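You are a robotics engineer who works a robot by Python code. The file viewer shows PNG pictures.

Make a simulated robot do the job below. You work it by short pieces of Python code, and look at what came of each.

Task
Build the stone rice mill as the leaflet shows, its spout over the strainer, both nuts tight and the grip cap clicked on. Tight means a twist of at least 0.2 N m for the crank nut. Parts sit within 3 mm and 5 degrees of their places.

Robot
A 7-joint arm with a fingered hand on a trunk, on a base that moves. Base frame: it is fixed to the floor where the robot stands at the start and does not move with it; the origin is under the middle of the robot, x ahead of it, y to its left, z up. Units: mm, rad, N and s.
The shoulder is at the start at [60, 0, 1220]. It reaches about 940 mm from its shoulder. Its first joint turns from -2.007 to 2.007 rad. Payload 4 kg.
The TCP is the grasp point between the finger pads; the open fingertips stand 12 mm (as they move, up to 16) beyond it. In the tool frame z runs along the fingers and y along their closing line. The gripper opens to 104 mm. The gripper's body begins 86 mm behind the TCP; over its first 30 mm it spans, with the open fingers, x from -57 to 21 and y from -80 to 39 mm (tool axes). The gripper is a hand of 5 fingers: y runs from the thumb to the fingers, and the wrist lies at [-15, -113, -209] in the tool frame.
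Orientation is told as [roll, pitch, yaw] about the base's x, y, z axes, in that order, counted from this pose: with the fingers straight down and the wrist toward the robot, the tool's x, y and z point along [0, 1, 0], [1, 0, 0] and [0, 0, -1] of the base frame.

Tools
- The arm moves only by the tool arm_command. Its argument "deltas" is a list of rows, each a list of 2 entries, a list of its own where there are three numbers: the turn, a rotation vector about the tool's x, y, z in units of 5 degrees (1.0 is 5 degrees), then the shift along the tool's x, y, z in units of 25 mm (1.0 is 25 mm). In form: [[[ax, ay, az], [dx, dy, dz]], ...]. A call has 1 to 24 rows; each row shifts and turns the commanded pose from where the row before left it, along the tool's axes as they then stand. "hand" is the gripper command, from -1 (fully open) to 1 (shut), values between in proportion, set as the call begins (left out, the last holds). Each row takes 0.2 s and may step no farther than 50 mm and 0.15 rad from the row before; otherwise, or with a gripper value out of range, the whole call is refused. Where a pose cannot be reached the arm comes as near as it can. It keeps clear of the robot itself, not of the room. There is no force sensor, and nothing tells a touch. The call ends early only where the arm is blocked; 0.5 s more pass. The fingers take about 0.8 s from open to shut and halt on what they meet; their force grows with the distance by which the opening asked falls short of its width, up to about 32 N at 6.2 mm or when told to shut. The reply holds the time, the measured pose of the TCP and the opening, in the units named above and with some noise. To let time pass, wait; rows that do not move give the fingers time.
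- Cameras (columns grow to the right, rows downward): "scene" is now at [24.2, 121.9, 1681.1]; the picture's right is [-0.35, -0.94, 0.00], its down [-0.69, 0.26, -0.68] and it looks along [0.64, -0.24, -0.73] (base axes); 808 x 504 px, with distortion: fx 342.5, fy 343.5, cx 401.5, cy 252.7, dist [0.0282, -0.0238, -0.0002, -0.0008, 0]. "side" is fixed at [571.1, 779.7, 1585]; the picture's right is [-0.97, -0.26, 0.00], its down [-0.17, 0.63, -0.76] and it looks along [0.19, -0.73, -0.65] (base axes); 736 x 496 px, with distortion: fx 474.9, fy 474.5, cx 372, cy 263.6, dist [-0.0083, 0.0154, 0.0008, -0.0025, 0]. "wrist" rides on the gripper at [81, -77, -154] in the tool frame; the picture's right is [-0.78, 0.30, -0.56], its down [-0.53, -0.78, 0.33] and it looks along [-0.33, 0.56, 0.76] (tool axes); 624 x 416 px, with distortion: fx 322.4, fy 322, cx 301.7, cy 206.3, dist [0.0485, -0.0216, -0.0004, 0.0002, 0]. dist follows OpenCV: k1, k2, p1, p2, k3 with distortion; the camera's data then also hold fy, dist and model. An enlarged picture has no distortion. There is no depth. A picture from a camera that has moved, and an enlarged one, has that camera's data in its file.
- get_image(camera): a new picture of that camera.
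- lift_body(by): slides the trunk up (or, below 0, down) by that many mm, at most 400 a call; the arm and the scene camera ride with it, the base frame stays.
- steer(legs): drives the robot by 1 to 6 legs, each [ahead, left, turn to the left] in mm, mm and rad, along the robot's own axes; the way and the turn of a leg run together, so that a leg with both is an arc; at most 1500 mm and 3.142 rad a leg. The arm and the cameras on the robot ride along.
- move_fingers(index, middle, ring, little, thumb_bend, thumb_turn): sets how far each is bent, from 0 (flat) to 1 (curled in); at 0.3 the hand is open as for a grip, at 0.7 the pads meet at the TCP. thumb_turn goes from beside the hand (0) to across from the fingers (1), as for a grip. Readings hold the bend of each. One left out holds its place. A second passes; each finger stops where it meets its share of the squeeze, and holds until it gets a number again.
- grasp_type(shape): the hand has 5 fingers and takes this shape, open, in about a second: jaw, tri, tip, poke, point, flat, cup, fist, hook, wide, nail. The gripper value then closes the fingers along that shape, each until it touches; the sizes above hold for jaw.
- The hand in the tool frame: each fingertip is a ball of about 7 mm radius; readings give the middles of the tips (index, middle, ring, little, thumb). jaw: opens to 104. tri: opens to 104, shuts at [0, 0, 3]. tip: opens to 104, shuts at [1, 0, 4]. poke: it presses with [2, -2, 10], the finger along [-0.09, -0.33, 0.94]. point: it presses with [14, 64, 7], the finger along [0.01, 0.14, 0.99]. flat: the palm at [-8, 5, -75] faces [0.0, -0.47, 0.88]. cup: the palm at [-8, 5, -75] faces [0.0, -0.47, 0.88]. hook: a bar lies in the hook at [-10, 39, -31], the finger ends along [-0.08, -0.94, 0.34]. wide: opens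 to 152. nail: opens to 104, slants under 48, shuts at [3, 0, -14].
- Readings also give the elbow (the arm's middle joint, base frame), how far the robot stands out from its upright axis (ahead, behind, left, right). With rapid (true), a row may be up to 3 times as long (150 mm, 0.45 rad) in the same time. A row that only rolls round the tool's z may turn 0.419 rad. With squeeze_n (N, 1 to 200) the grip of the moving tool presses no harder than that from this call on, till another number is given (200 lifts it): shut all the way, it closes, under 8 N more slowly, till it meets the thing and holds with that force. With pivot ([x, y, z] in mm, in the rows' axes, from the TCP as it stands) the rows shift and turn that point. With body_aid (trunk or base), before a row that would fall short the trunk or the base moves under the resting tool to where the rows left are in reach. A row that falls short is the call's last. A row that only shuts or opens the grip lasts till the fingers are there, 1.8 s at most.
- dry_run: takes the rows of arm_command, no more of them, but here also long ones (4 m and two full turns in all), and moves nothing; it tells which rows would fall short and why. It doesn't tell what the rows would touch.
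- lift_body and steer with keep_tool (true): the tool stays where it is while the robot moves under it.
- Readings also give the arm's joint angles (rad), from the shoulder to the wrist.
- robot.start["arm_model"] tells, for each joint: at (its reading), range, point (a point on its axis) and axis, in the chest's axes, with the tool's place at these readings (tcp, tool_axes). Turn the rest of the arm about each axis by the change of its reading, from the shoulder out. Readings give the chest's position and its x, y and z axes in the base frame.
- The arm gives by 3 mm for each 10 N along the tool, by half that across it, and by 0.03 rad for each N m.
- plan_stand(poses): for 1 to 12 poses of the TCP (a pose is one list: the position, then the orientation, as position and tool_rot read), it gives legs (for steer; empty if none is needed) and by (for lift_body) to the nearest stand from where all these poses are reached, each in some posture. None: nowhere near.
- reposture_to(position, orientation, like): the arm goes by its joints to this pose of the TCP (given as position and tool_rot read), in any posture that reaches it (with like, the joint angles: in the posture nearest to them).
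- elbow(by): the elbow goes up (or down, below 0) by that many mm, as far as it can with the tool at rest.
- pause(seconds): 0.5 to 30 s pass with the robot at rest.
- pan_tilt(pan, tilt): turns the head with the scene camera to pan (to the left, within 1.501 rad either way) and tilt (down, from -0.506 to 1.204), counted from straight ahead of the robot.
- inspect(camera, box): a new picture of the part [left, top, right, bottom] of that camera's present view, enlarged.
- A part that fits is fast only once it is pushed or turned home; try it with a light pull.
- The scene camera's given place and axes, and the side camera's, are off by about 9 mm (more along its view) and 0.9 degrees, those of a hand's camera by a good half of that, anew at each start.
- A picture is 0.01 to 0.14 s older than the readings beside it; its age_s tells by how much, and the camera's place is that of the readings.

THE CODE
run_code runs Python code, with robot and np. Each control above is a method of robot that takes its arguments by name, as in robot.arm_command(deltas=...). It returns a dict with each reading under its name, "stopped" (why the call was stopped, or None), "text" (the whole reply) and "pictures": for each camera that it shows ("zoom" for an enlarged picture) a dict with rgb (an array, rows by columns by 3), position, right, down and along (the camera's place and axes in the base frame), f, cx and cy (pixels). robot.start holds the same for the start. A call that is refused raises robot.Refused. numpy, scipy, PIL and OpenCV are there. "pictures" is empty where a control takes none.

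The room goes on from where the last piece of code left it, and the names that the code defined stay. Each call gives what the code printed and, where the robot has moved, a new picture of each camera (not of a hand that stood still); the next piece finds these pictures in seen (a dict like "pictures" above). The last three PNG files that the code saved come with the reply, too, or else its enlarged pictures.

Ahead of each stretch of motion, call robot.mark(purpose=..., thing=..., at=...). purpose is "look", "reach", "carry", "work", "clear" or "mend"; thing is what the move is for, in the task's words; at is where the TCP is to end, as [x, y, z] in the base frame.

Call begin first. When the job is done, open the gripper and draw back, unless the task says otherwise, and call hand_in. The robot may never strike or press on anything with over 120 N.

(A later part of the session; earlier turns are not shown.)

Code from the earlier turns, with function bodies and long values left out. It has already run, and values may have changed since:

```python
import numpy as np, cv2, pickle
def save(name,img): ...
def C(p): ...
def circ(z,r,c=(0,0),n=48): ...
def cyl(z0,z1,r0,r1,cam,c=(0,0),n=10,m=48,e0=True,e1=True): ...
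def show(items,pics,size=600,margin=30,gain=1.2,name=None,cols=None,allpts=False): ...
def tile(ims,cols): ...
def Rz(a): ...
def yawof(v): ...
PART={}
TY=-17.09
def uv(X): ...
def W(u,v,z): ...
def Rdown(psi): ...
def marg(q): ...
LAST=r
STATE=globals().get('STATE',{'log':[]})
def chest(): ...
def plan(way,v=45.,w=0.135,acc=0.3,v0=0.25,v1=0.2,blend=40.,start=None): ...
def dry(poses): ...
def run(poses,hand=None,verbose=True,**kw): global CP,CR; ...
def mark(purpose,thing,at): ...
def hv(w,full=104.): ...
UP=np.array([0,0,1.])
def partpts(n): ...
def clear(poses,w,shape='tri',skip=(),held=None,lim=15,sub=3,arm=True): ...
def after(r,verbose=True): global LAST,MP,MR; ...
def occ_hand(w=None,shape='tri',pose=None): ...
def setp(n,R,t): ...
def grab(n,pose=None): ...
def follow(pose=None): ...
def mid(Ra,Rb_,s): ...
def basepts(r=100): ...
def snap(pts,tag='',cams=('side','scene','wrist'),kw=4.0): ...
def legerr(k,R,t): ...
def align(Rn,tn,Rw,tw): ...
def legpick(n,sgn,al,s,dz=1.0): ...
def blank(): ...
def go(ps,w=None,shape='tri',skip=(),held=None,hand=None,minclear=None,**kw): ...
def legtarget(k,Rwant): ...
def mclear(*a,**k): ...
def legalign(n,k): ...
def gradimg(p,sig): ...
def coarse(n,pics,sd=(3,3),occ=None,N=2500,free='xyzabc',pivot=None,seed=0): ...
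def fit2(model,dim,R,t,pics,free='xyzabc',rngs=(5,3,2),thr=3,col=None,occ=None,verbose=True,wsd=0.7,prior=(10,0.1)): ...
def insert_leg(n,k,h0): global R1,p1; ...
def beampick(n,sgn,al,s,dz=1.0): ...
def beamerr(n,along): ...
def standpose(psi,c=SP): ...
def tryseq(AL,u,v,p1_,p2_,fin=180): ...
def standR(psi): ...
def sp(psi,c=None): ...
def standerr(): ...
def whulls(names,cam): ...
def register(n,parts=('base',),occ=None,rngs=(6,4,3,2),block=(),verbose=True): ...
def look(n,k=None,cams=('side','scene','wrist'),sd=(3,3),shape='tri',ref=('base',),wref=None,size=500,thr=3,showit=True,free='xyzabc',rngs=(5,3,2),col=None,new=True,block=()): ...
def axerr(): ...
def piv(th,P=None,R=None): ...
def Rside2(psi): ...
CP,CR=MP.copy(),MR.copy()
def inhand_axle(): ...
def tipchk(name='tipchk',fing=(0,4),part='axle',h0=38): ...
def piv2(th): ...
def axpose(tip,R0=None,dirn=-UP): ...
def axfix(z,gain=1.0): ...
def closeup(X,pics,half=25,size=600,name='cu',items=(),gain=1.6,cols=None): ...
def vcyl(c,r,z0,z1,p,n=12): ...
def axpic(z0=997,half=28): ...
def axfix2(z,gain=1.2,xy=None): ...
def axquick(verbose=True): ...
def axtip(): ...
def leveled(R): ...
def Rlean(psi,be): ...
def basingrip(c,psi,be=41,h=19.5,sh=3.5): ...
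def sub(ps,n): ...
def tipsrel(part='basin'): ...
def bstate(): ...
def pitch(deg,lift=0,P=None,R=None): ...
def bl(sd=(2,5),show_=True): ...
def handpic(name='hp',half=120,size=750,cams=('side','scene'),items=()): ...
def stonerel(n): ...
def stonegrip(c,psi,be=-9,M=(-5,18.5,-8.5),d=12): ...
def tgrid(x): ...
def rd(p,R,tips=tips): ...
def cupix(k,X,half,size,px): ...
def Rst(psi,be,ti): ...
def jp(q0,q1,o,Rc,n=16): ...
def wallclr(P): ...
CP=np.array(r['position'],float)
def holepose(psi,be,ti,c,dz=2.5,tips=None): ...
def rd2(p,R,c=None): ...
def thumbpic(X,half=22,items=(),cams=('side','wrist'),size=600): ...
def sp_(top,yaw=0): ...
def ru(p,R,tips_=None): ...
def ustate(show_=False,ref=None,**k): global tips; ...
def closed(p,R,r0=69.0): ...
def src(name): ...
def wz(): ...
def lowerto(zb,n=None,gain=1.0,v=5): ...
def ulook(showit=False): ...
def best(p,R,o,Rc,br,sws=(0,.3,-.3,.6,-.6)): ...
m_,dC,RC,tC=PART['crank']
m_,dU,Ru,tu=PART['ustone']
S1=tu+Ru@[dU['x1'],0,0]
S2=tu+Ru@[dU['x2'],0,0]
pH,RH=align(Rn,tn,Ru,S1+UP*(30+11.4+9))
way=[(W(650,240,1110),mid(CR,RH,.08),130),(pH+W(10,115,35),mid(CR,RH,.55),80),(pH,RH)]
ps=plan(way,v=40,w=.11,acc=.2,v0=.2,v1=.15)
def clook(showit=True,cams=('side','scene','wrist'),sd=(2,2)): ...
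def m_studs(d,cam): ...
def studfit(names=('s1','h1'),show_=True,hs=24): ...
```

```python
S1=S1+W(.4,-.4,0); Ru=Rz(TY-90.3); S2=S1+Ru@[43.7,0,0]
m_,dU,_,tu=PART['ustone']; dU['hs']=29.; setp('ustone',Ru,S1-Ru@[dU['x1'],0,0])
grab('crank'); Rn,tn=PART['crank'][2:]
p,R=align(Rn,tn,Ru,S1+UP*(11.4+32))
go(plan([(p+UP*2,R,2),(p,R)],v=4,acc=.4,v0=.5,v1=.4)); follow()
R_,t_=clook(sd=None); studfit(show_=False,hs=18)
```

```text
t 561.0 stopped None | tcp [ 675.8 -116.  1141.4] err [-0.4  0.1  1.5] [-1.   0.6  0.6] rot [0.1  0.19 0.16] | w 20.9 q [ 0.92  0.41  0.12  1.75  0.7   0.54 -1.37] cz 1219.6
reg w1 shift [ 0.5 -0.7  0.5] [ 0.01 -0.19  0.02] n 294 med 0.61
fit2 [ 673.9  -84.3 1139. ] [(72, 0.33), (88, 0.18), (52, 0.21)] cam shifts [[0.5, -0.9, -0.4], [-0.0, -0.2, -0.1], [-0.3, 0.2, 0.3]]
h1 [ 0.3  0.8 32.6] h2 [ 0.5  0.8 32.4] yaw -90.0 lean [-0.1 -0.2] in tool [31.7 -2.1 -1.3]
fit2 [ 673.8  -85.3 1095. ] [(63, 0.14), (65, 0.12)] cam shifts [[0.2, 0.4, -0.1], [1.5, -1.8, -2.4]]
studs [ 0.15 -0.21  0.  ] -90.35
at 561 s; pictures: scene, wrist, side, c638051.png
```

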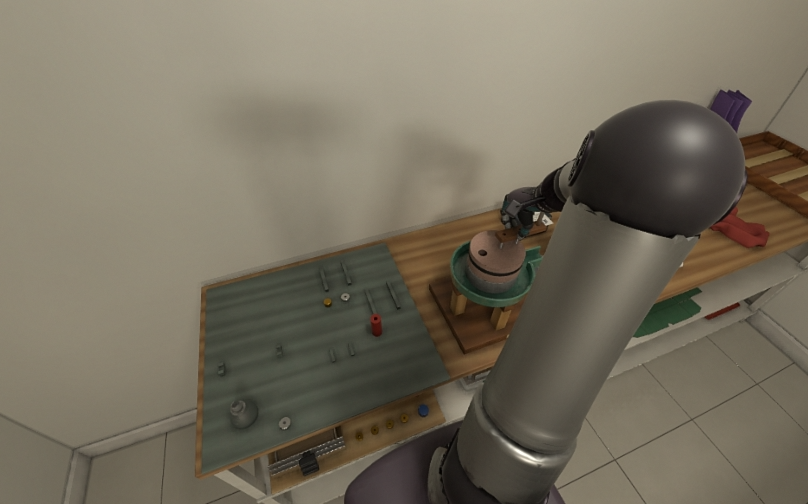

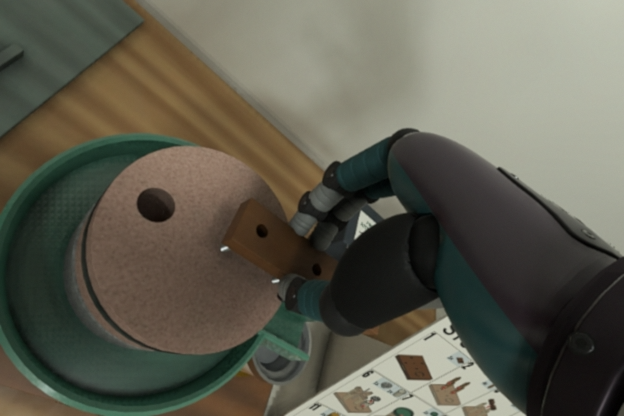

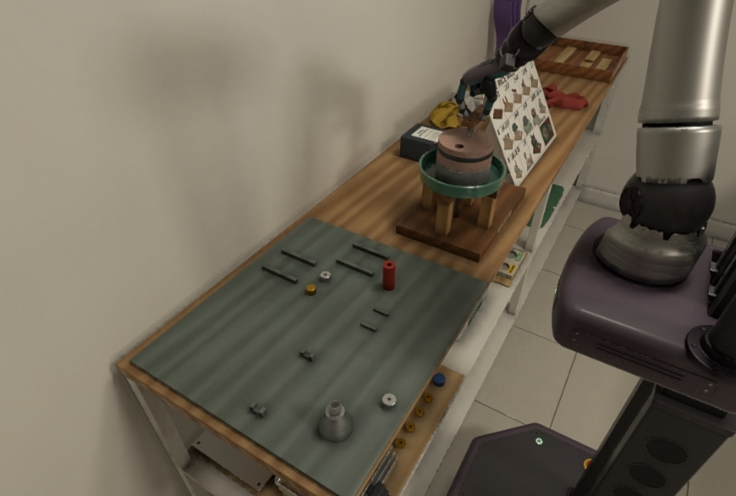

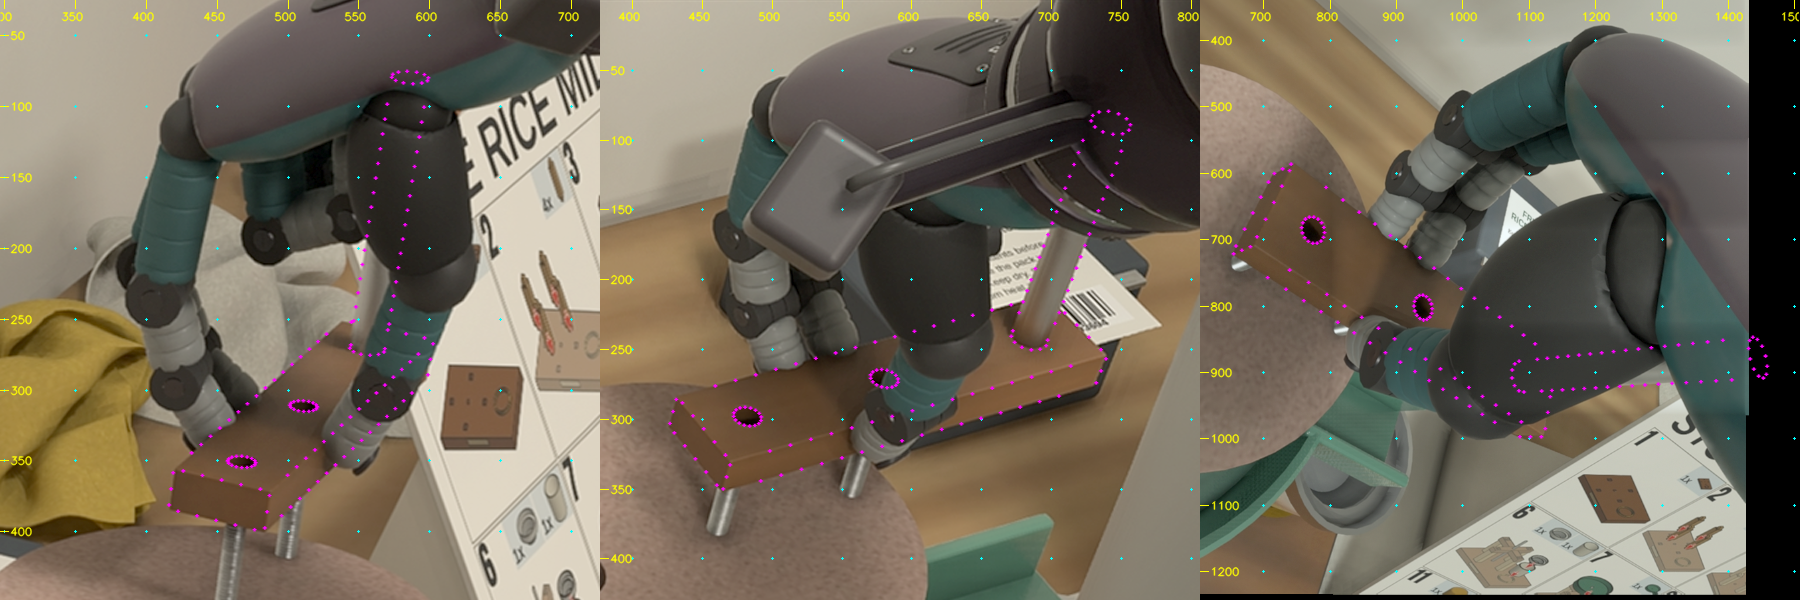

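```python
grab('crank'); p=CP+W(-.2,-.7,-10)
go(plan([(CP+W(-.2,-.7,-2),CR,1),(p,CR)],v=2.5,acc=.5,v0=.7,v1=.6)); follow()
R_,t_=clook(sd=(1.5,2))
```

```text
t 562.4 stopped None | tcp [ 675.2 -115.7 1130.6] err [-0.7  1.1  0.7] [ 0.1  1.4 -0.3] rot [0.16 0.25 0.24] | w 21.6 q [ 0.93  0.43  0.14  1.75  0.72  0.52 -1.4 ] cz 1219.6
reg w1 shift [ 1.2 -0.3  1. ] [-0.02 -0.11  0.01] n 267 med 0.57
coarse [ 1.2 -1.2  0. ] [ 0.  -0.8 -2.1] score 1.708
fit2 [ 674.4  -85.1 1128.4] [(74, 0.3), (88, 0.24), (53, 0.15)] cam shifts [[0.4, -0.5, -0.2], [0.5, -0.6, -0.7], [-0.5, 0.3, 0.5]]
h1 [ 0.9  0.  22. ] h2 [-0.4 -0.  21.8] yaw -92.0 lean [-1.  -0.2] in tool [30.6 -1.1 -1.3]
at 562 s; pictures: scene, wrist, side, c638629.png
```

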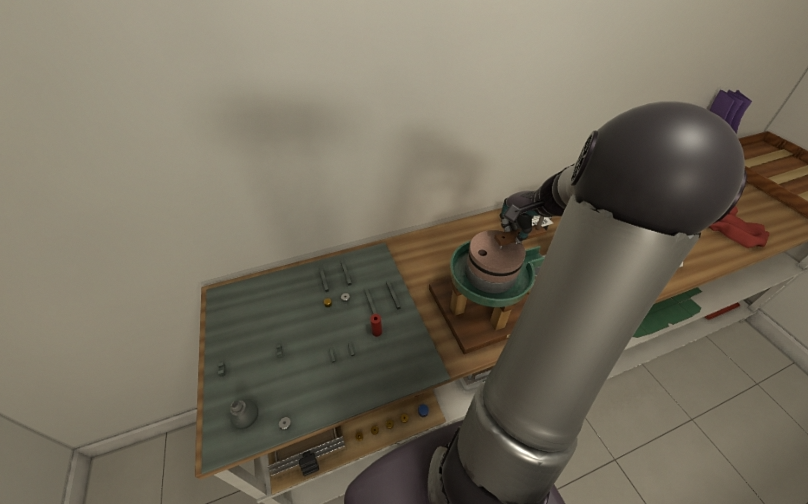

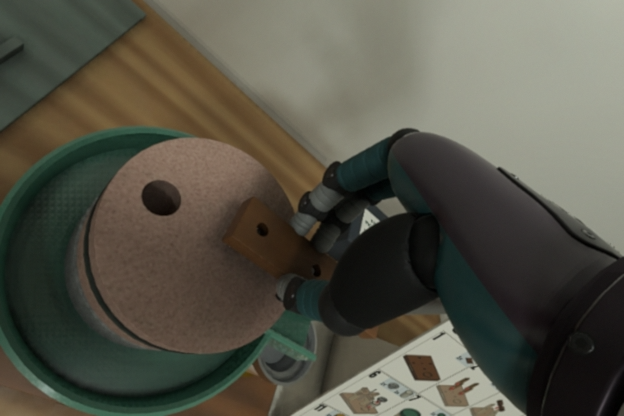

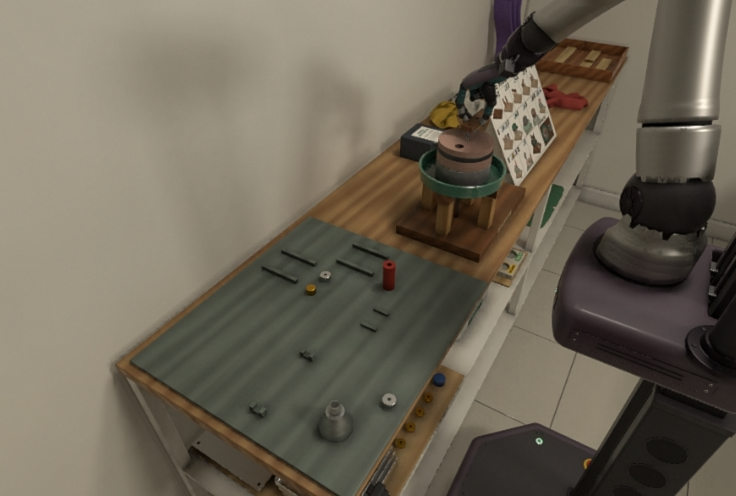

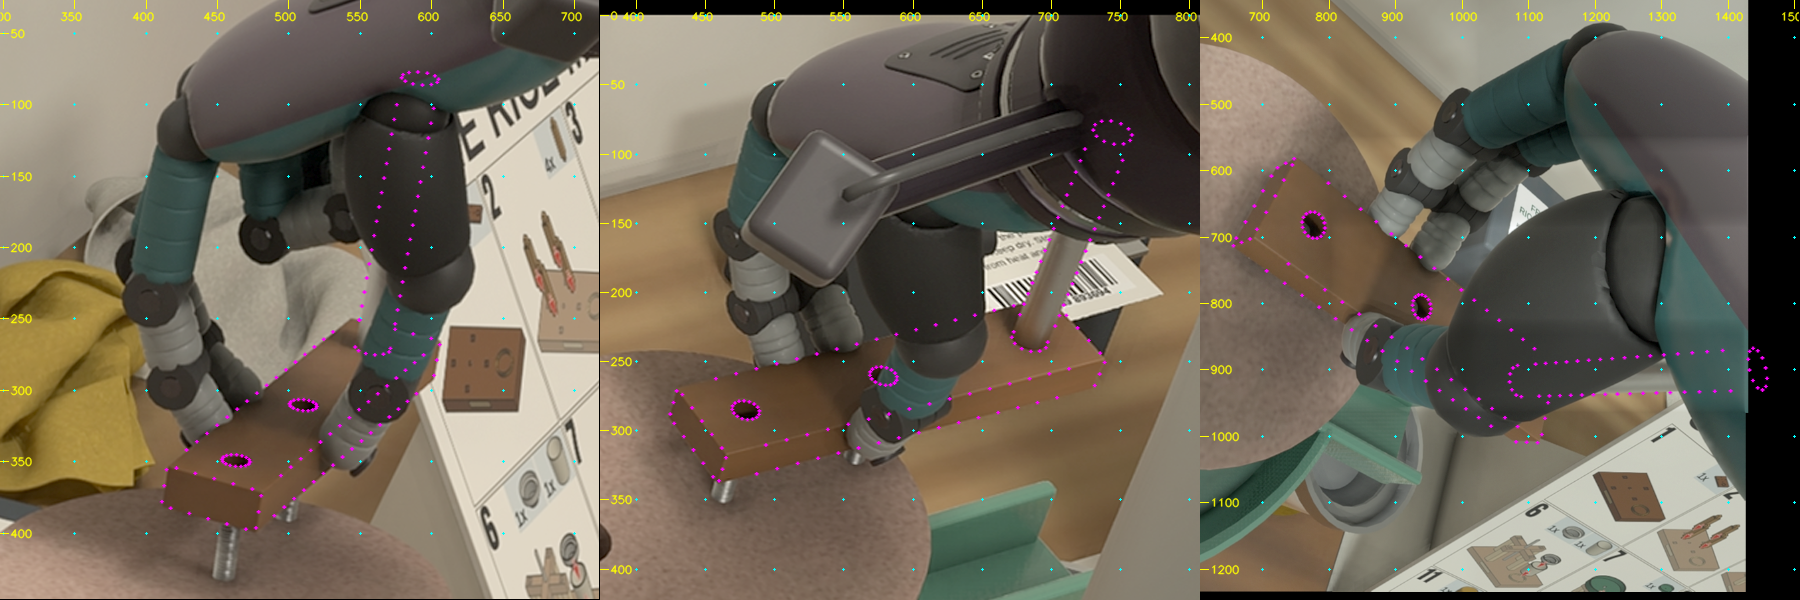

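```python
grab('crank'); Rn,tn=PART['crank'][2:]
Rw=mid(Rn,Ru,.6); p,R=align(Rn,tn,Rw,S1+UP*(11.4-1.0)+W(.2,0,0))
go(plan([(p,R)],v=5,acc=.4,v0=.6,v1=.4)); follow()
R_,t_=clook(sd=(1.5,2)); print(LAST['fingertips'])
```

```text
t 564.0 stopped None | tcp [ 676.1 -116.8 1108.3] err [ 0.  -0.1  1.3] [0.9 1.1 2.4] rot [-0.07 -0.18 -0.19] | w 20.8 q [ 0.96  0.47  0.17  1.77  0.75  0.47 -1.47] cz 1219.7
reg w1 shift [ 1.5 -0.7 -0. ] [ 0.03 -0.16  0.06] n 268 med 0.67
coarse [-0.4  0.4  0.5] [-0.3  0.1  1. ] score 1.4
fit2 [ 674.3  -85.7 1106.7] [(65, 0.35), (80, 0.24), (49, 0.24)] cam shifts [[0.3, -0.2, -0.0], [1.4, -1.4, -1.8], [-0.2, 0.1, 0.1]]
h1 [ 0.7 -0.6  0.3] h2 [ 0.7 -0.7  0.5] yaw -90.3 lean [-0.3  0.2] in tool [31.1 -1.6 -2.3]
[[8.9, 16.0, 4.7], [-9.2, 15.5, 2.8], [-24.8, -3.8, -66.0], [-37.4, -5.1, -70.6], [0.5, -21.6, 3.2]]
at 564 s; pictures: scene, wrist, side, c639212.png
```

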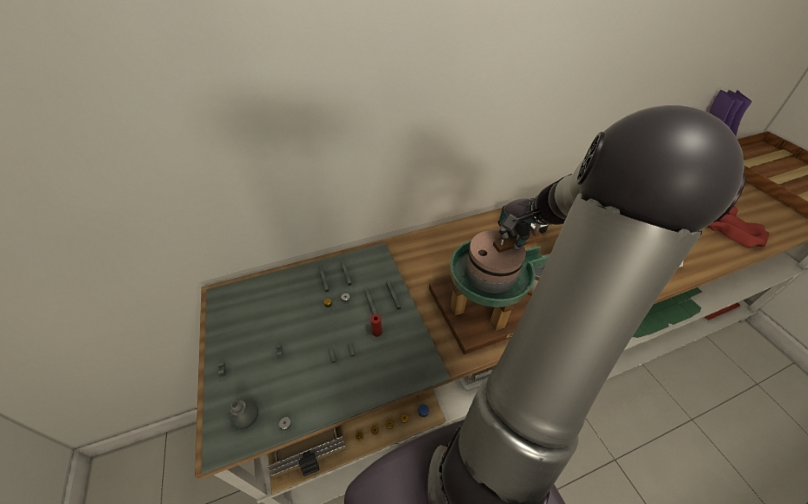

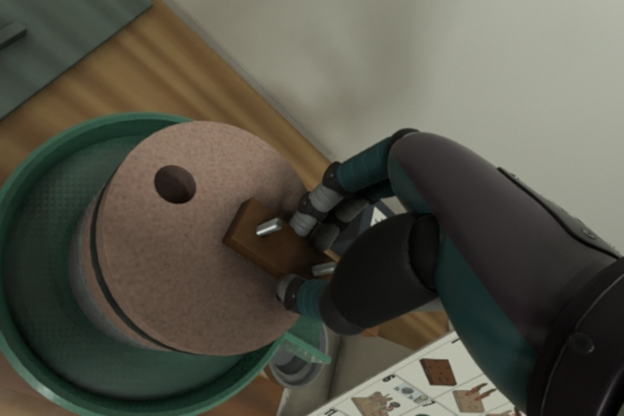

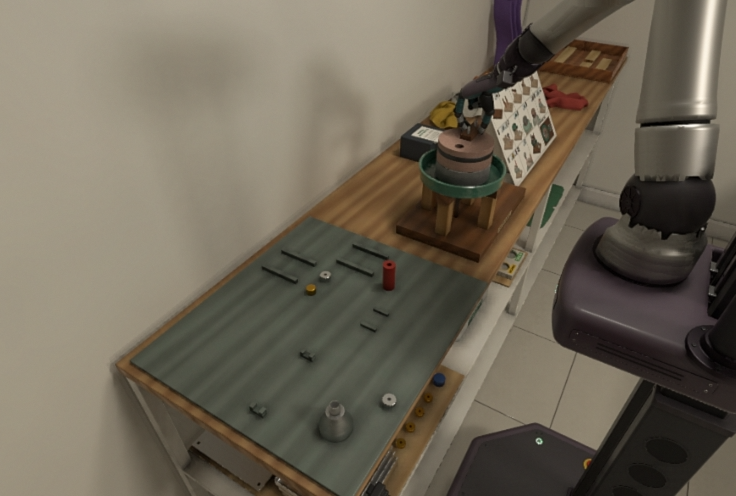

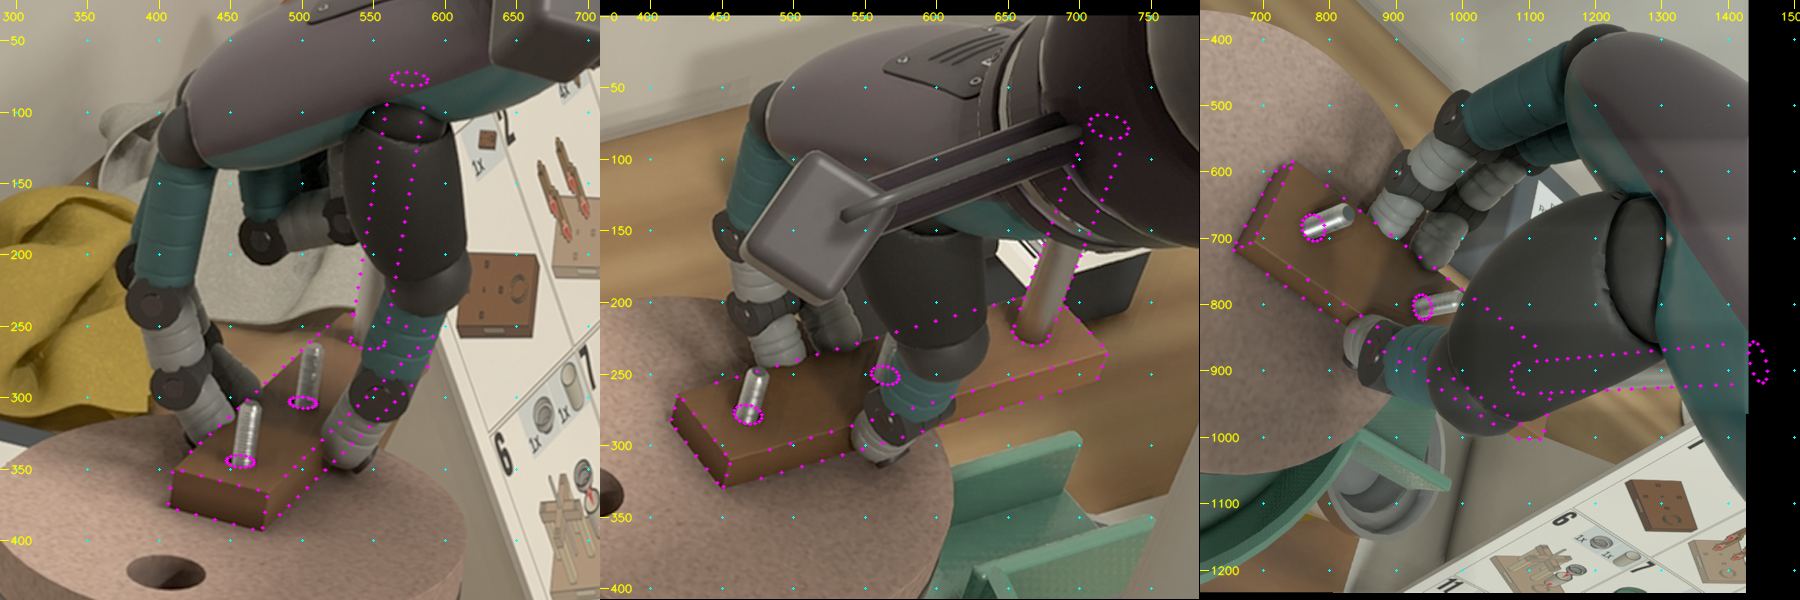

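```python
setp('crank',Ru,S1+UP*11.5)
for n in ['nutA','nutB','cap','grip']:
    R_,t_=look(n,cams=('side','scene'),sd=(3,0.01),shape=None,ref=None,free='xyz',showit=False,rngs=(3,2,2)); print(n,uv(t_).round(1))
    if n=='nutA': im=show([PART[n]],['s1','h1'],420,margin=25,gain=1.4)
    if n=='nutB': im2=show([PART[n]],['s1','h1'],420,margin=25,gain=1.4)
save('nuts',tile([im,im2],2))
o,Rc=chest(); tA=PART['nutA'][3]
for psi in (0,30,45,60,75,90):
    print(psi,[None if q is None else (q.round(2).tolist(),round(float(marg(q)),2)) for q in [best(tA,Rdown(psi),o,Rc,1,(s,)) for s in(0,.4,.7)]])
```

```text
coarse [-1.4  2.7  0. ] [0. 0. 0.] score 1.215
fit2 [833.7 285.5 872.5] [(78, 0.55), (81, 0.44)] cam shifts [[2.5, -3.1, -3.5], [1.8, -0.1, -2.3]]
nutA [833.7 285.5 872.5]
coarse [-0.5  4.3 -0.7] [0. 0. 0.] score 1.133
fit2 [545.9 493.  871.8] [(74, 0.64), (83, 0.54)] cam shifts [[-0.4, 0.7, 1.2], [-0.2, -0.1, 0.4]]
nutB [545.9 493.  871.8]
coarse [-1.2  2.6 -0.2] [0. 0. 0.] score 1.416
fit2 [835.2 337.6 873.4] [(60, 0.25), (60, 0.28)] cam shifts [[2.5, -2.9, -3.5], [3.8, 0.0, -5.0]]
cap [835.2 337.6 873.4]
coarse [-1.7  3.2 -0.1] [0. 0. 0.] score 1.449
fit2 [698.4 232.  924.4] [(106, 0.18), (106, 0.13)] cam shifts [[0.5, -0.9, -0.9], [2.6, -0.5, -4.2]]
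grip [698.4 232.  924.4]
0 [([-0.12, 1.05, 0.0, 1.62, -2.69, 0.19, 2.81], 0.17), ([0.2, 1.11, 0.43, 1.62, -2.2, 0.39, 2.01], 0.66), ([0.39, 1.23, 0.71, 1.62, -2.17, 0.57, 1.74], 0.7)]
30 [([-0.0, 1.08, 0.0, 1.55, 1.78, 0.3, -2.21], 0.8), ([0.3, 1.13, 0.43, 1.55, 2.08, 0.03, -2.8], 0.2), ([0.49, 1.25, 0.71, 1.55, -1.75, 0.18, 0.81], 1.11)]
45 [([0.04, 1.11, 0.0, 1.46, 1.38, 0.46, -2.06], 0.94), ([0.33, 1.16, 0.42, 1.46, 0.7, 0.23, -1.66], 1.19), ([0.51, 1.27, 0.71, 1.46, -0.48, 0.2, -0.69], 1.19)]
60 [([0.07, 1.15, -0.0, 1.35, 1.12, 0.64, -2.03], 0.97), ([0.33, 1.2, 0.42, 1.35, 0.52, 0.45, -1.71], 1.3), ([0.5, 1.3, 0.7, 1.35, -0.11, 0.41, -1.27], 1.3)]
75 [([0.08, 1.21, -0.0, 1.21, 0.93, 0.83, -2.06], 0.94), ([0.31, 1.25, 0.41, 1.21, 0.41, 0.68, -1.8], 1.18), ([0.46, 1.34, 0.7, 1.21, -0.05, 0.65, -1.53], 1.18)]
90 [([0.07, 1.27, -0.0, 1.06, 0.78, 1.02, -2.13], 0.87), ([0.28, 1.31, 0.4, 1.06, 0.32, 0.91, -1.92], 1.02), ([0.41, 1.39, 0.69, 1.06, -0.06, 0.89, -1.73], 1.02)]
at 564 s; pictures: nuts.png
```

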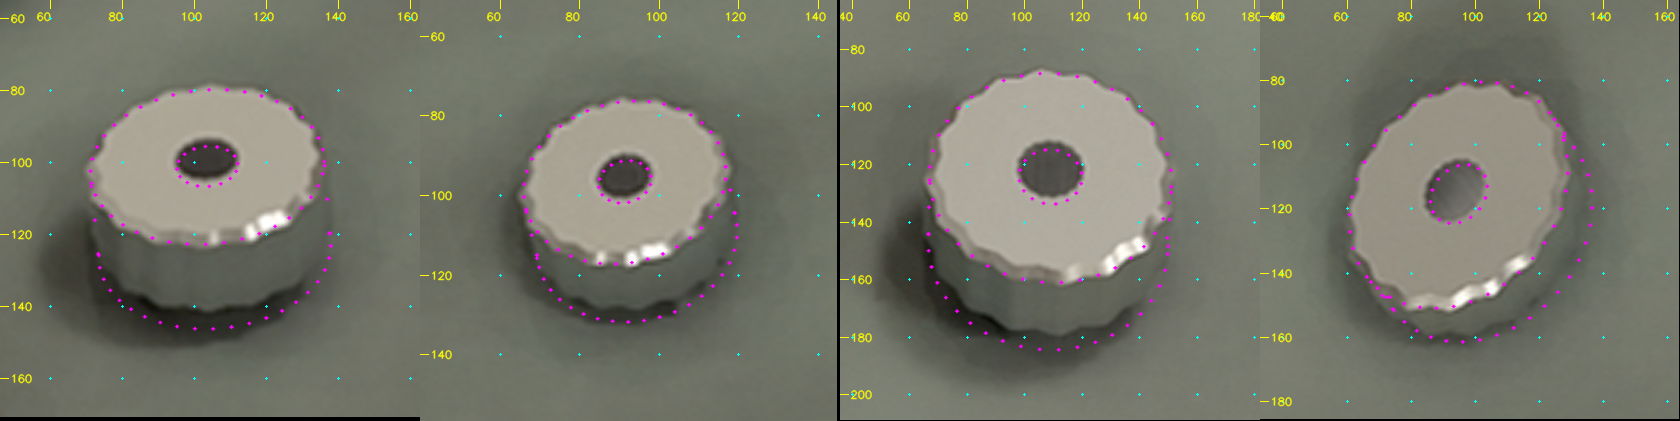

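```python
for n in('nutA','nutB'): PART[n][1]['h']=9.5
setp('nutA',PART['nutA'][2],W(833.6,285.3,873.0))
mark('clear','crank',CP+UP*50)
STATE['held']=None
run([(CP,CR)],hand=hv(42,102)); print(LAST['fingertips'])
RN=Rdown(75); tA=PART['nutA'][3]; pN=tA-RN@[0,1.2,0]; pN[2]=871.7
way=[(CP+W(0,6,55),CR,22),(W(760,150,1160),Rdown(45),120),(pN+W(-5,-15,130),Rdown(70),80),(pN+UP*28,RN)]
ps=plan(way,v=45,w=.13,acc=.3,v0=.15,v1=.15); print(len(ps),dry(ps)); clear(ps,42,'tri',lim=18)
mark('reach','first nut',pN)
go(ps)
R_,t_=look('nutA',cams=('side','wrist'),sd=(2,0.01),shape='tri',ref=None,free='xyz',rngs=(3,2,2),size=600); print(uv(t_).round(1),(MR.T@(t_-MP)).round(1))
```

```text
t 565.8 stopped None | tcp [ 675.7 -117.7 1106.9] err [-0.4 -1.  -0.1] [-0.2 -0.7  0.7] rot [-0.07 -0.18 -0.22] | w 40.6 q [ 0.96  0.47  0.17  1.77  0.75  0.47 -1.47] cz 1219.6
[[8.7, 26.4, 3.7], [-8.8, 28.3, 3.1], [-25.3, -6.9, -57.2], [-35.8, -7.4, -61.8], [-0.3, -29.8, 3.0]]
17 every row is in reach
fingertips at the last pose, as now bent (base frame): [[886.0, 54.0, 895.0], [902.0, 46.0, 895.0], [897.0, 8.0, 956.0], [906.0, 1.0, 961.0], [862.0, 0.0, 896.0]]
clear: crank/thumb 7.4@0, crank/little 11.4@0, crank/index 11.5@0, crank/middle 12.3@0, ustone/index 13.0@0, ustone/thumb 13.2@0, ustone/middle 14.2@0 of 17
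t 569.9 stopped None | tcp [832.9 284.6 900.2] err [-0.4  0.4  0.5] [ 0.   0.2 -0.8] rot [-0.41  0.16 -0.15] | w 42.8 q [ 0.32  1.19  0.42  1.25  0.39  0.7  -1.76] cz 1220.8
coarse [ 1.  -0.5 -1. ] [0. 0. 0.] score 1.069
fit2 [834.5 284.8 871.9] [(73, 0.46), (73, 0.6)] cam shifts [[0.6, -0.7, -0.8], [0.3, 0.2, -0.5]]
[834.5 284.8 871.9] [-1.5  0.9 28.3]
at 570 s; pictures: scene, wrist, side, c640622.png
```

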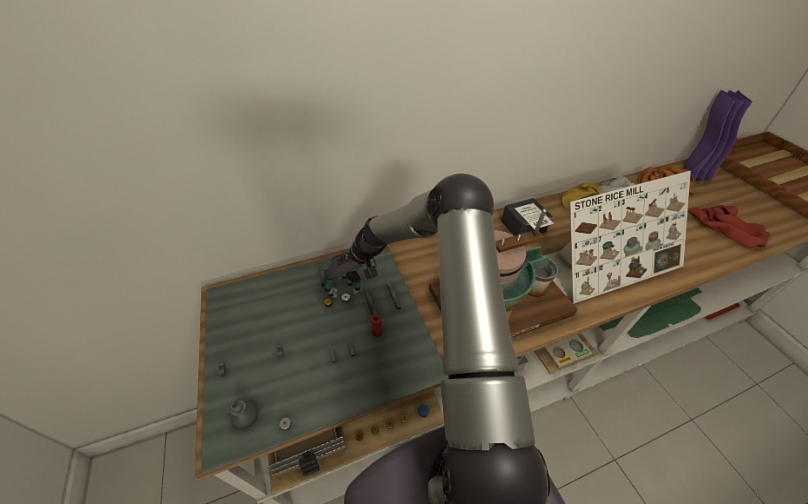

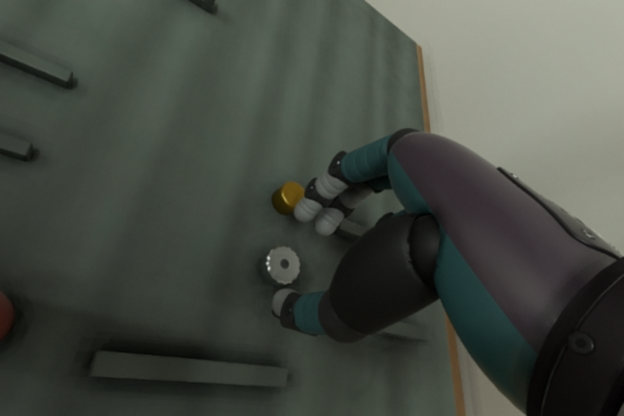

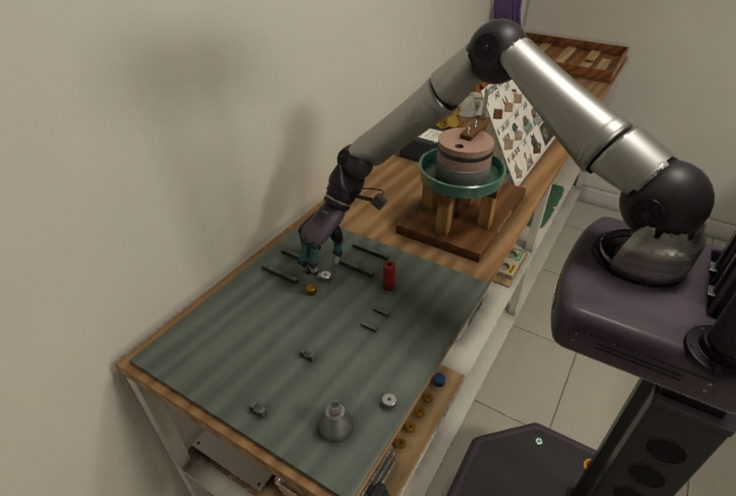

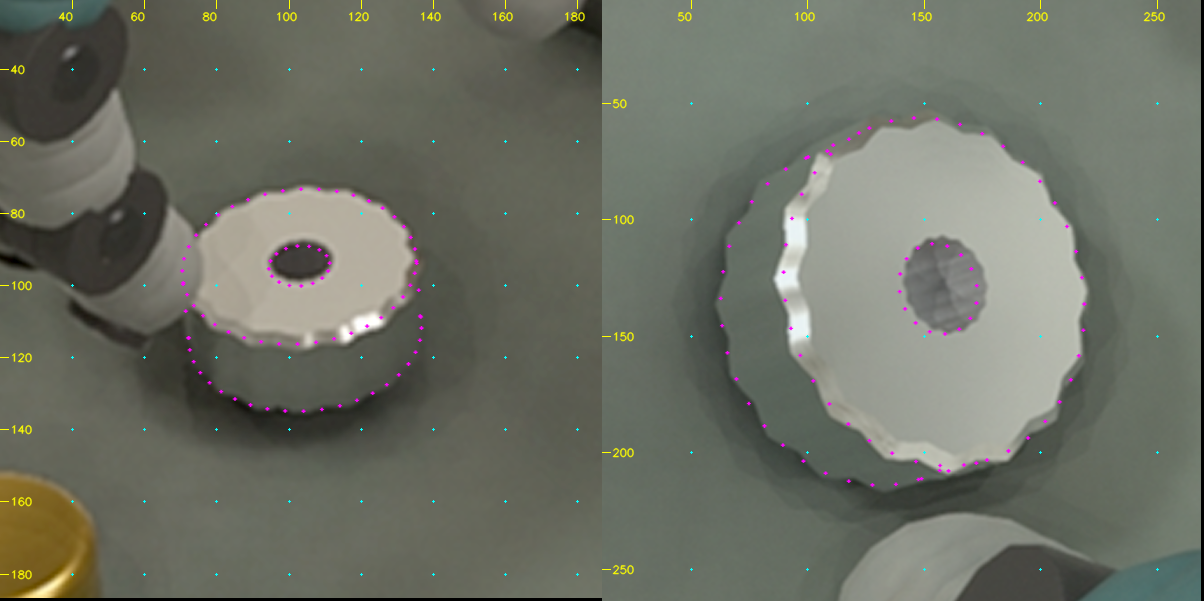

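```python
pts=np.vstack([partpts('crank'),partpts('crank')+UP*30,partpts('ustone')])
snap(pts,'1',('side','scene'))
save('cu',closeup(S2+UP*40,['s1','h1'],90,800,None,['crank']))
```

```text
at 570 s; pictures: cu.png
```

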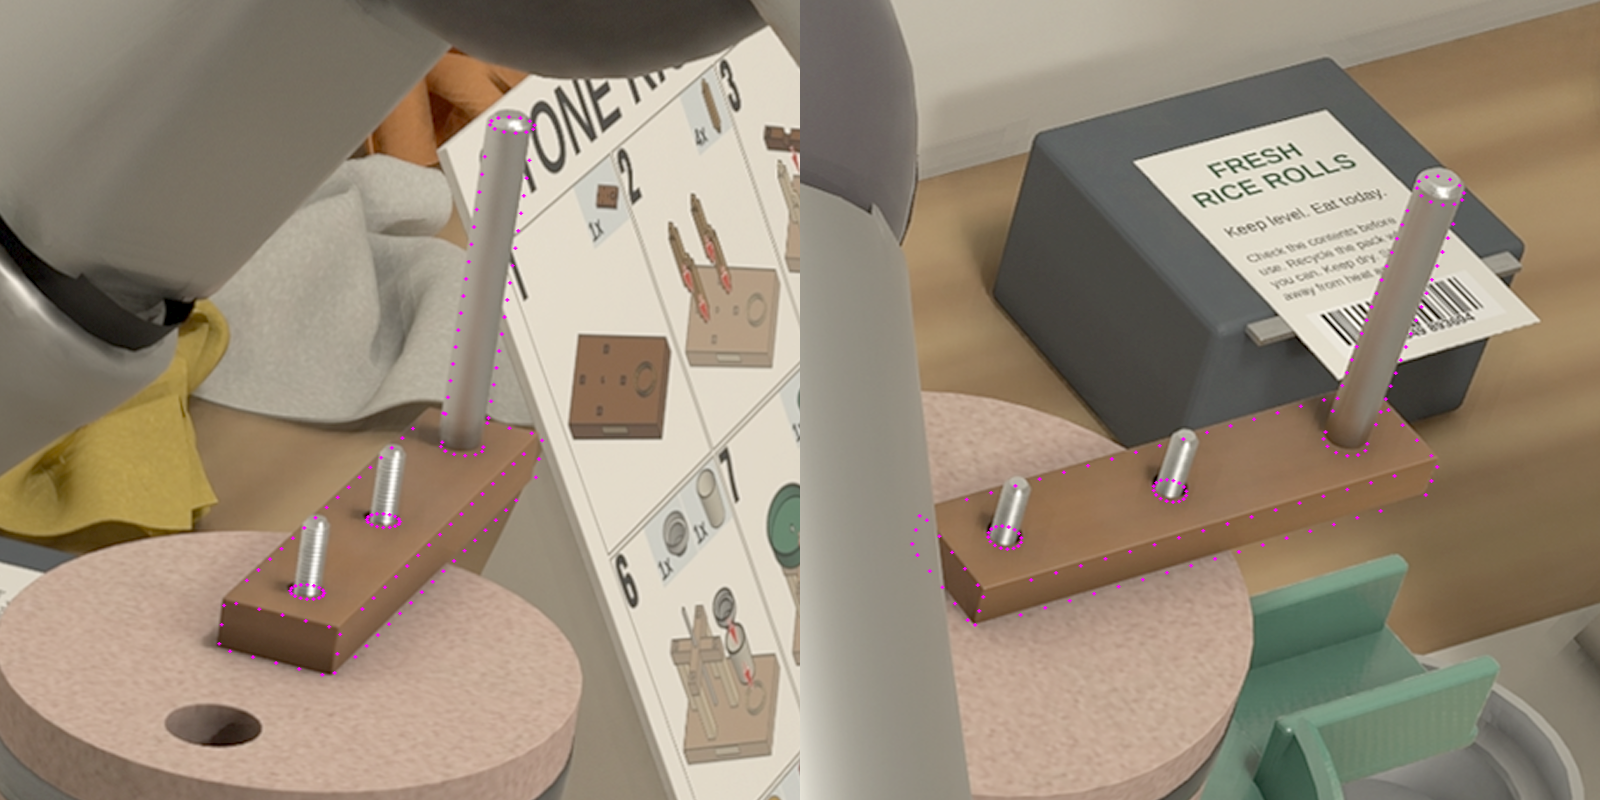

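```python
d=MR@(MR.T@(t_-MP)-np.array([0,1.0,-0.9])); pg=CP+d; print(uv(pg))
clear([(pg,RN)],42,'tri',lim=10)
go(plan([(pg+UP*10,RN,6),(pg,RN)],v=12,acc=.3,v0=.4,v1=.25))
run([(CP,CR)],hand=1.0,squeeze_n=14); print(LAST['fingertips'])
R_,t_=look('nutA',cams=('side','wrist'),sd=(2,0.01),shape='tri',ref=None,free='xyz',rngs=(3,2,2),size=600); print(uv(t_).round(1),(MR.T@(t_-MP)).round(1))
```

```text
[834.68 283.44 870.49]
clear: mat/middle 1.1@0, mat/thumb 1.7@0, mat/index 2.1@0, cap/index 4.7@0, table/middle 7.9@0, table/thumb 8.5@0, nutA/index 8.5@0, nutA/middle 8.8@0, table/index 8.9@0, cap/middle 8.9@0, nutA/thumb 9.3@0 of 1
t 571.7 stopped None | tcp [834.1 283.5 870.5] err [-0.6  0.1  0. ] [ 1.3  0.5 -0.4] rot [-0.17  0.07 -0.1 ] | w 43.1 q [ 0.32  1.26  0.43  1.21  0.38  0.68 -1.78] cz 1220.8
t 572.8 stopped None | tcp [834.  283.7 870.8] err [-0.7  0.3  0.3] [ 1.2  0.5 -0.1] rot [-0.12  0.08 -0.11] | w 17.3 q [ 0.32  1.26  0.43  1.21  0.38  0.68 -1.78] cz 1220.8
[[9.2, 17.5, 5.4], [-9.6, 16.5, 4.0], [-25.3, -6.5, -55.2], [-35.8, -7.4, -61.8], [0.5, -19.4, 4.2]]
coarse [-1.1 -0.3  0.9] [0. 0. 0.] score 0.857
fit2 [833.1 284.7 873.4] [(48, 0.56), (37, 0.4)] cam shifts [[0.4, -0.8, -0.8], [1.7, 0.9, -1.4]]
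[833.1 284.7 873.4] [ 1.2  0.7 -2.6]
at 573 s; pictures: scene, wrist, side, c641129.png
```

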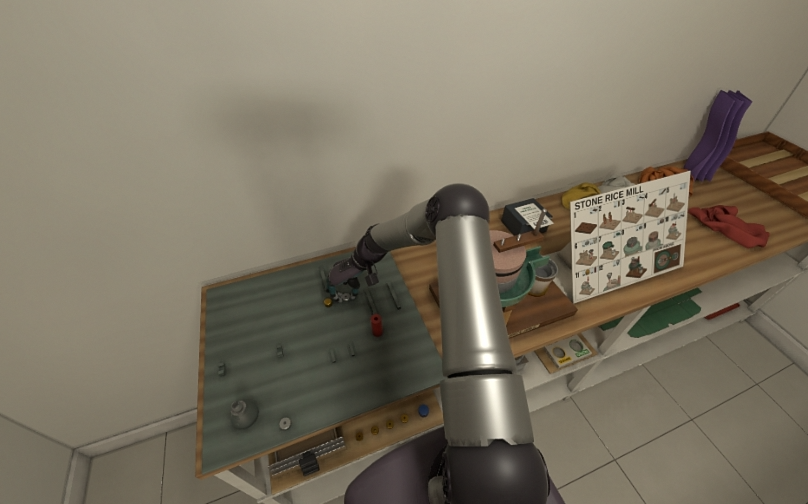

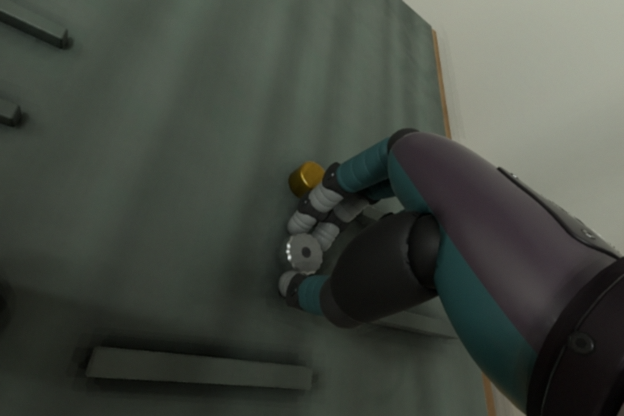

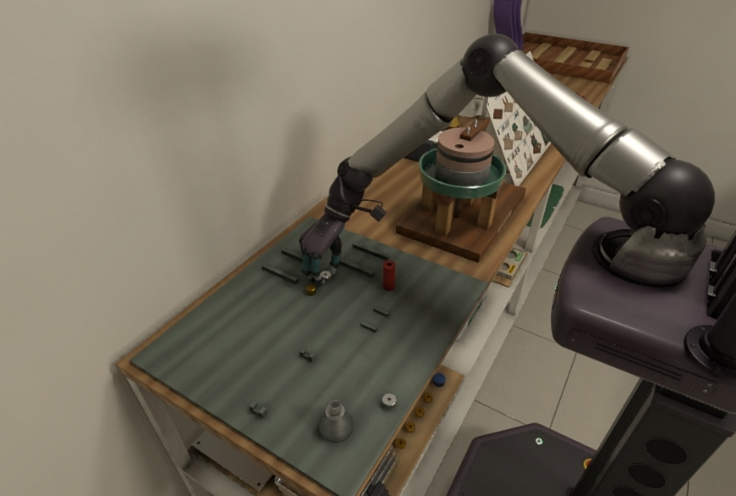

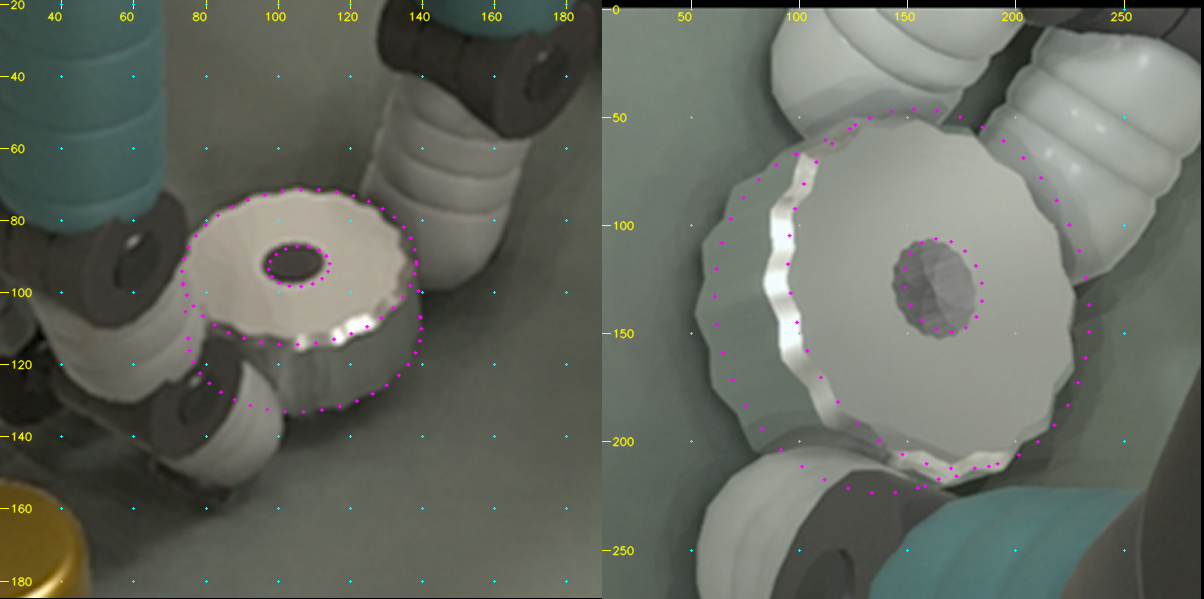

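```python
def m_nut(d,cam): return [cyl(-d['h'],-0.7,d['r'],d['r'],cam,n=3,m=40,e1=False),(circ(0,d['rt'],n=48),np.vstack([circ(0,d['rt']-.2,n=16)[:,:3],circ(-1,d['rt']-.2,n=16)[:,:3]])),(circ(0,d['ri'],n=28),None)]
print(circ(0,1,n=4).shape)
for n in('nutA','nutB'): PART[n]=(m_nut,dict(h=9.7,r=12.3,rt=11.6,ri=3.3),PART[n][2],PART[n][3])
setp('nutA',MR@np.diag([1,-1,-1]),MP+MR@[0.3,0.2,-2.0]); grab('nutA')
RS=Rdown(100); pS=S1+UP*(29+14.5+7)-RS@STATE['T'][1]
way=[(CP+W(-10,-25,120),mid(CR,RS,.15),70),(pS+W(45,150,50),mid(CR,RS,.6),100),(pS+UP*25,RS,20),(pS,RS)]
ps=plan(way,v=42,w=.12,acc=.25,v0=.12,v1=.15); print(len(ps),dry(ps)); clear(ps,24,'tri',held=('nutA',(MP,MR)),lim=22)
rot=[(pS-UP*8,Rdown(a)) for a in np.linspace(100,-180,13)]
print(dry(sub(ps,8)+rot)); clear(rot,24,'tri',skip=('nutA',),lim=25)
```

```text
(4, 6)
17 every row is in reach
fingertips at the last pose, as now bent (base frame): [[612.0, -261.0, 1139.0], [630.0, -265.0, 1140.0], [643.0, -289.0, 1199.0], [654.0, -292.0, 1206.0], [616.0, -298.0, 1140.0]]
clear: mat/HELD 10.7@0, mat/middle 11.1@0, ustone/HELD 11.3@16, mat/thumb 11.7@0, mat/index 12.1@0, ustone/thumb 15.0@16, ustone/middle 15.5@16, ustone/index 16.0@16, cap/index 17.1@0, table/HELD 17.5@0, table/middle 17.9@0, table/thumb 18.5@0, cap/middle 18.6@0, table/index 18.9@0 of 17
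every row is in reach
fingertips at the last pose, as now bent (base frame): [[600.0, -283.0, 1131.0], [606.0, -266.0, 1132.0], [633.0, -257.0, 1191.0], [637.0, -247.0, 1198.0], [637.0, -285.0, 1132.0]]
clear: ustone/thumb 9.6@7, ustone/middle 11.4@8, ustone/index 11.8@0, crank/middle 17.4@6, crank/thumb 18.0@0, crank/index 18.4@8, crank/little 24.1@6 of 13
at 573 s; pictures: scene, wrist, side
```

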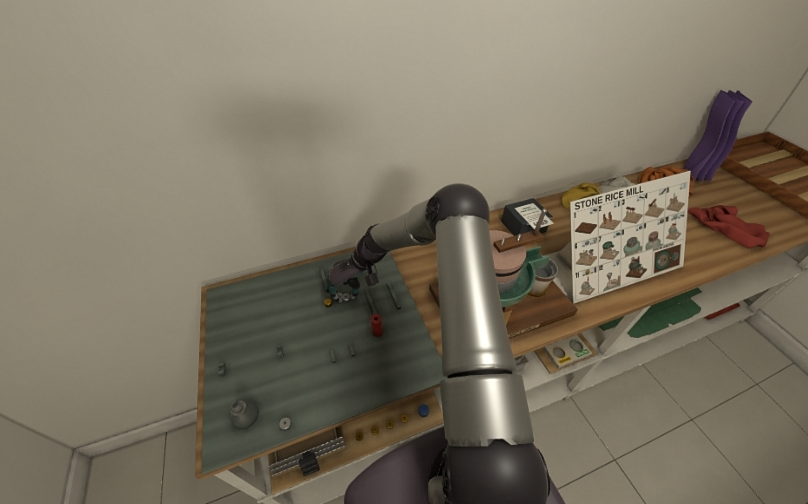

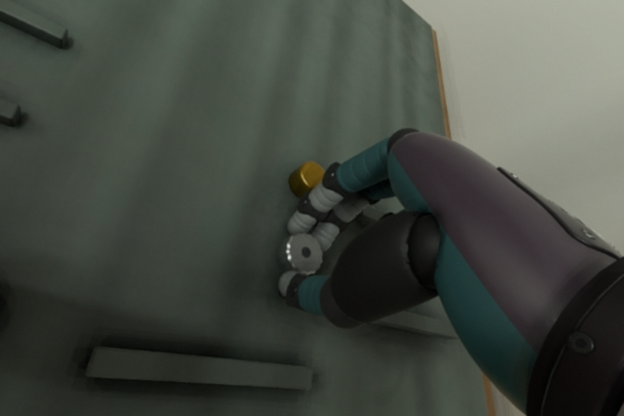

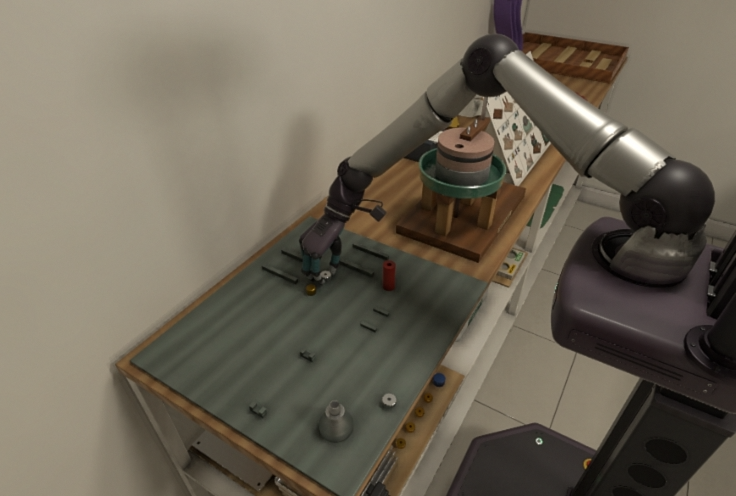

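```python
mark('carry','first nut',pS); go(ps); follow(); print(LAST['fingertips'])
def nlook(n,S,showit=True,cams=('side','scene','wrist'),sd=(1.5,3),free='xyzab',ref=('base','basin'),wref=('crank','ustone')):
    R_,t_=look(n,cams=cams,sd=sd,shape='tri',ref=ref,wref=wref,size=600,showit=showit,free=free,rngs=(3,2,2))
    b=t_-R_[:,2]*14.5
    print('top',uv(t_-S).round(1),'bottom',uv(b-S).round(1),'lean',np.degrees(uv(R_[:,2])[:2]).round(1),'in tool',(MR.T@(t_-MP)).round(1)); return R_,t_
R_,t_=nlook('nutA',S1)
save('cu',closeup(S1+UP*35,['s1','h1','w1'],35,620,None,['ustone','crank']))
```

```text
t 577.3 stopped None | tcp [ 672.4  -87.5 1144. ] err [-1.6 -2.3  0.5] [-0.4 -2.8  0.5] rot [ 0.14  0.21 -0.09] | w 15.2 q [ 0.94  0.89  0.42  0.99  0.13  1.77 -2.33] cz 1220.8
[[9.9, 15.0, 4.2], [-9.3, 14.3, 3.5], [-25.4, -5.3, -65.8], [-37.4, -4.6, -71.3], [-0.8, -16.9, 3.5]]
reg w1 shift [0.6 0.8 1.4] [-0.09  0.17  0.09] n 163 med 0.91
coarse [0.2 0.4 0.6] [-2.  -3.7  0. ] score 0.944
fit2 [ 672.3  -86.7 1146.2] [(0, None), (27, 0.47), (57, 0.16)] cam shifts [[0.0, 0.0, 0.0], [-0.3, 0.3, 0.4], [0.1, 0.1, -0.2]]
top [-1.4 -1.6 51.2] bottom [-0.8 -1.8 36.7] lean [-2.4  0.9] in tool [-0.   0.9 -2.2]
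at 577 s; pictures: scene, wrist, side, c641918.png, cu.png
```

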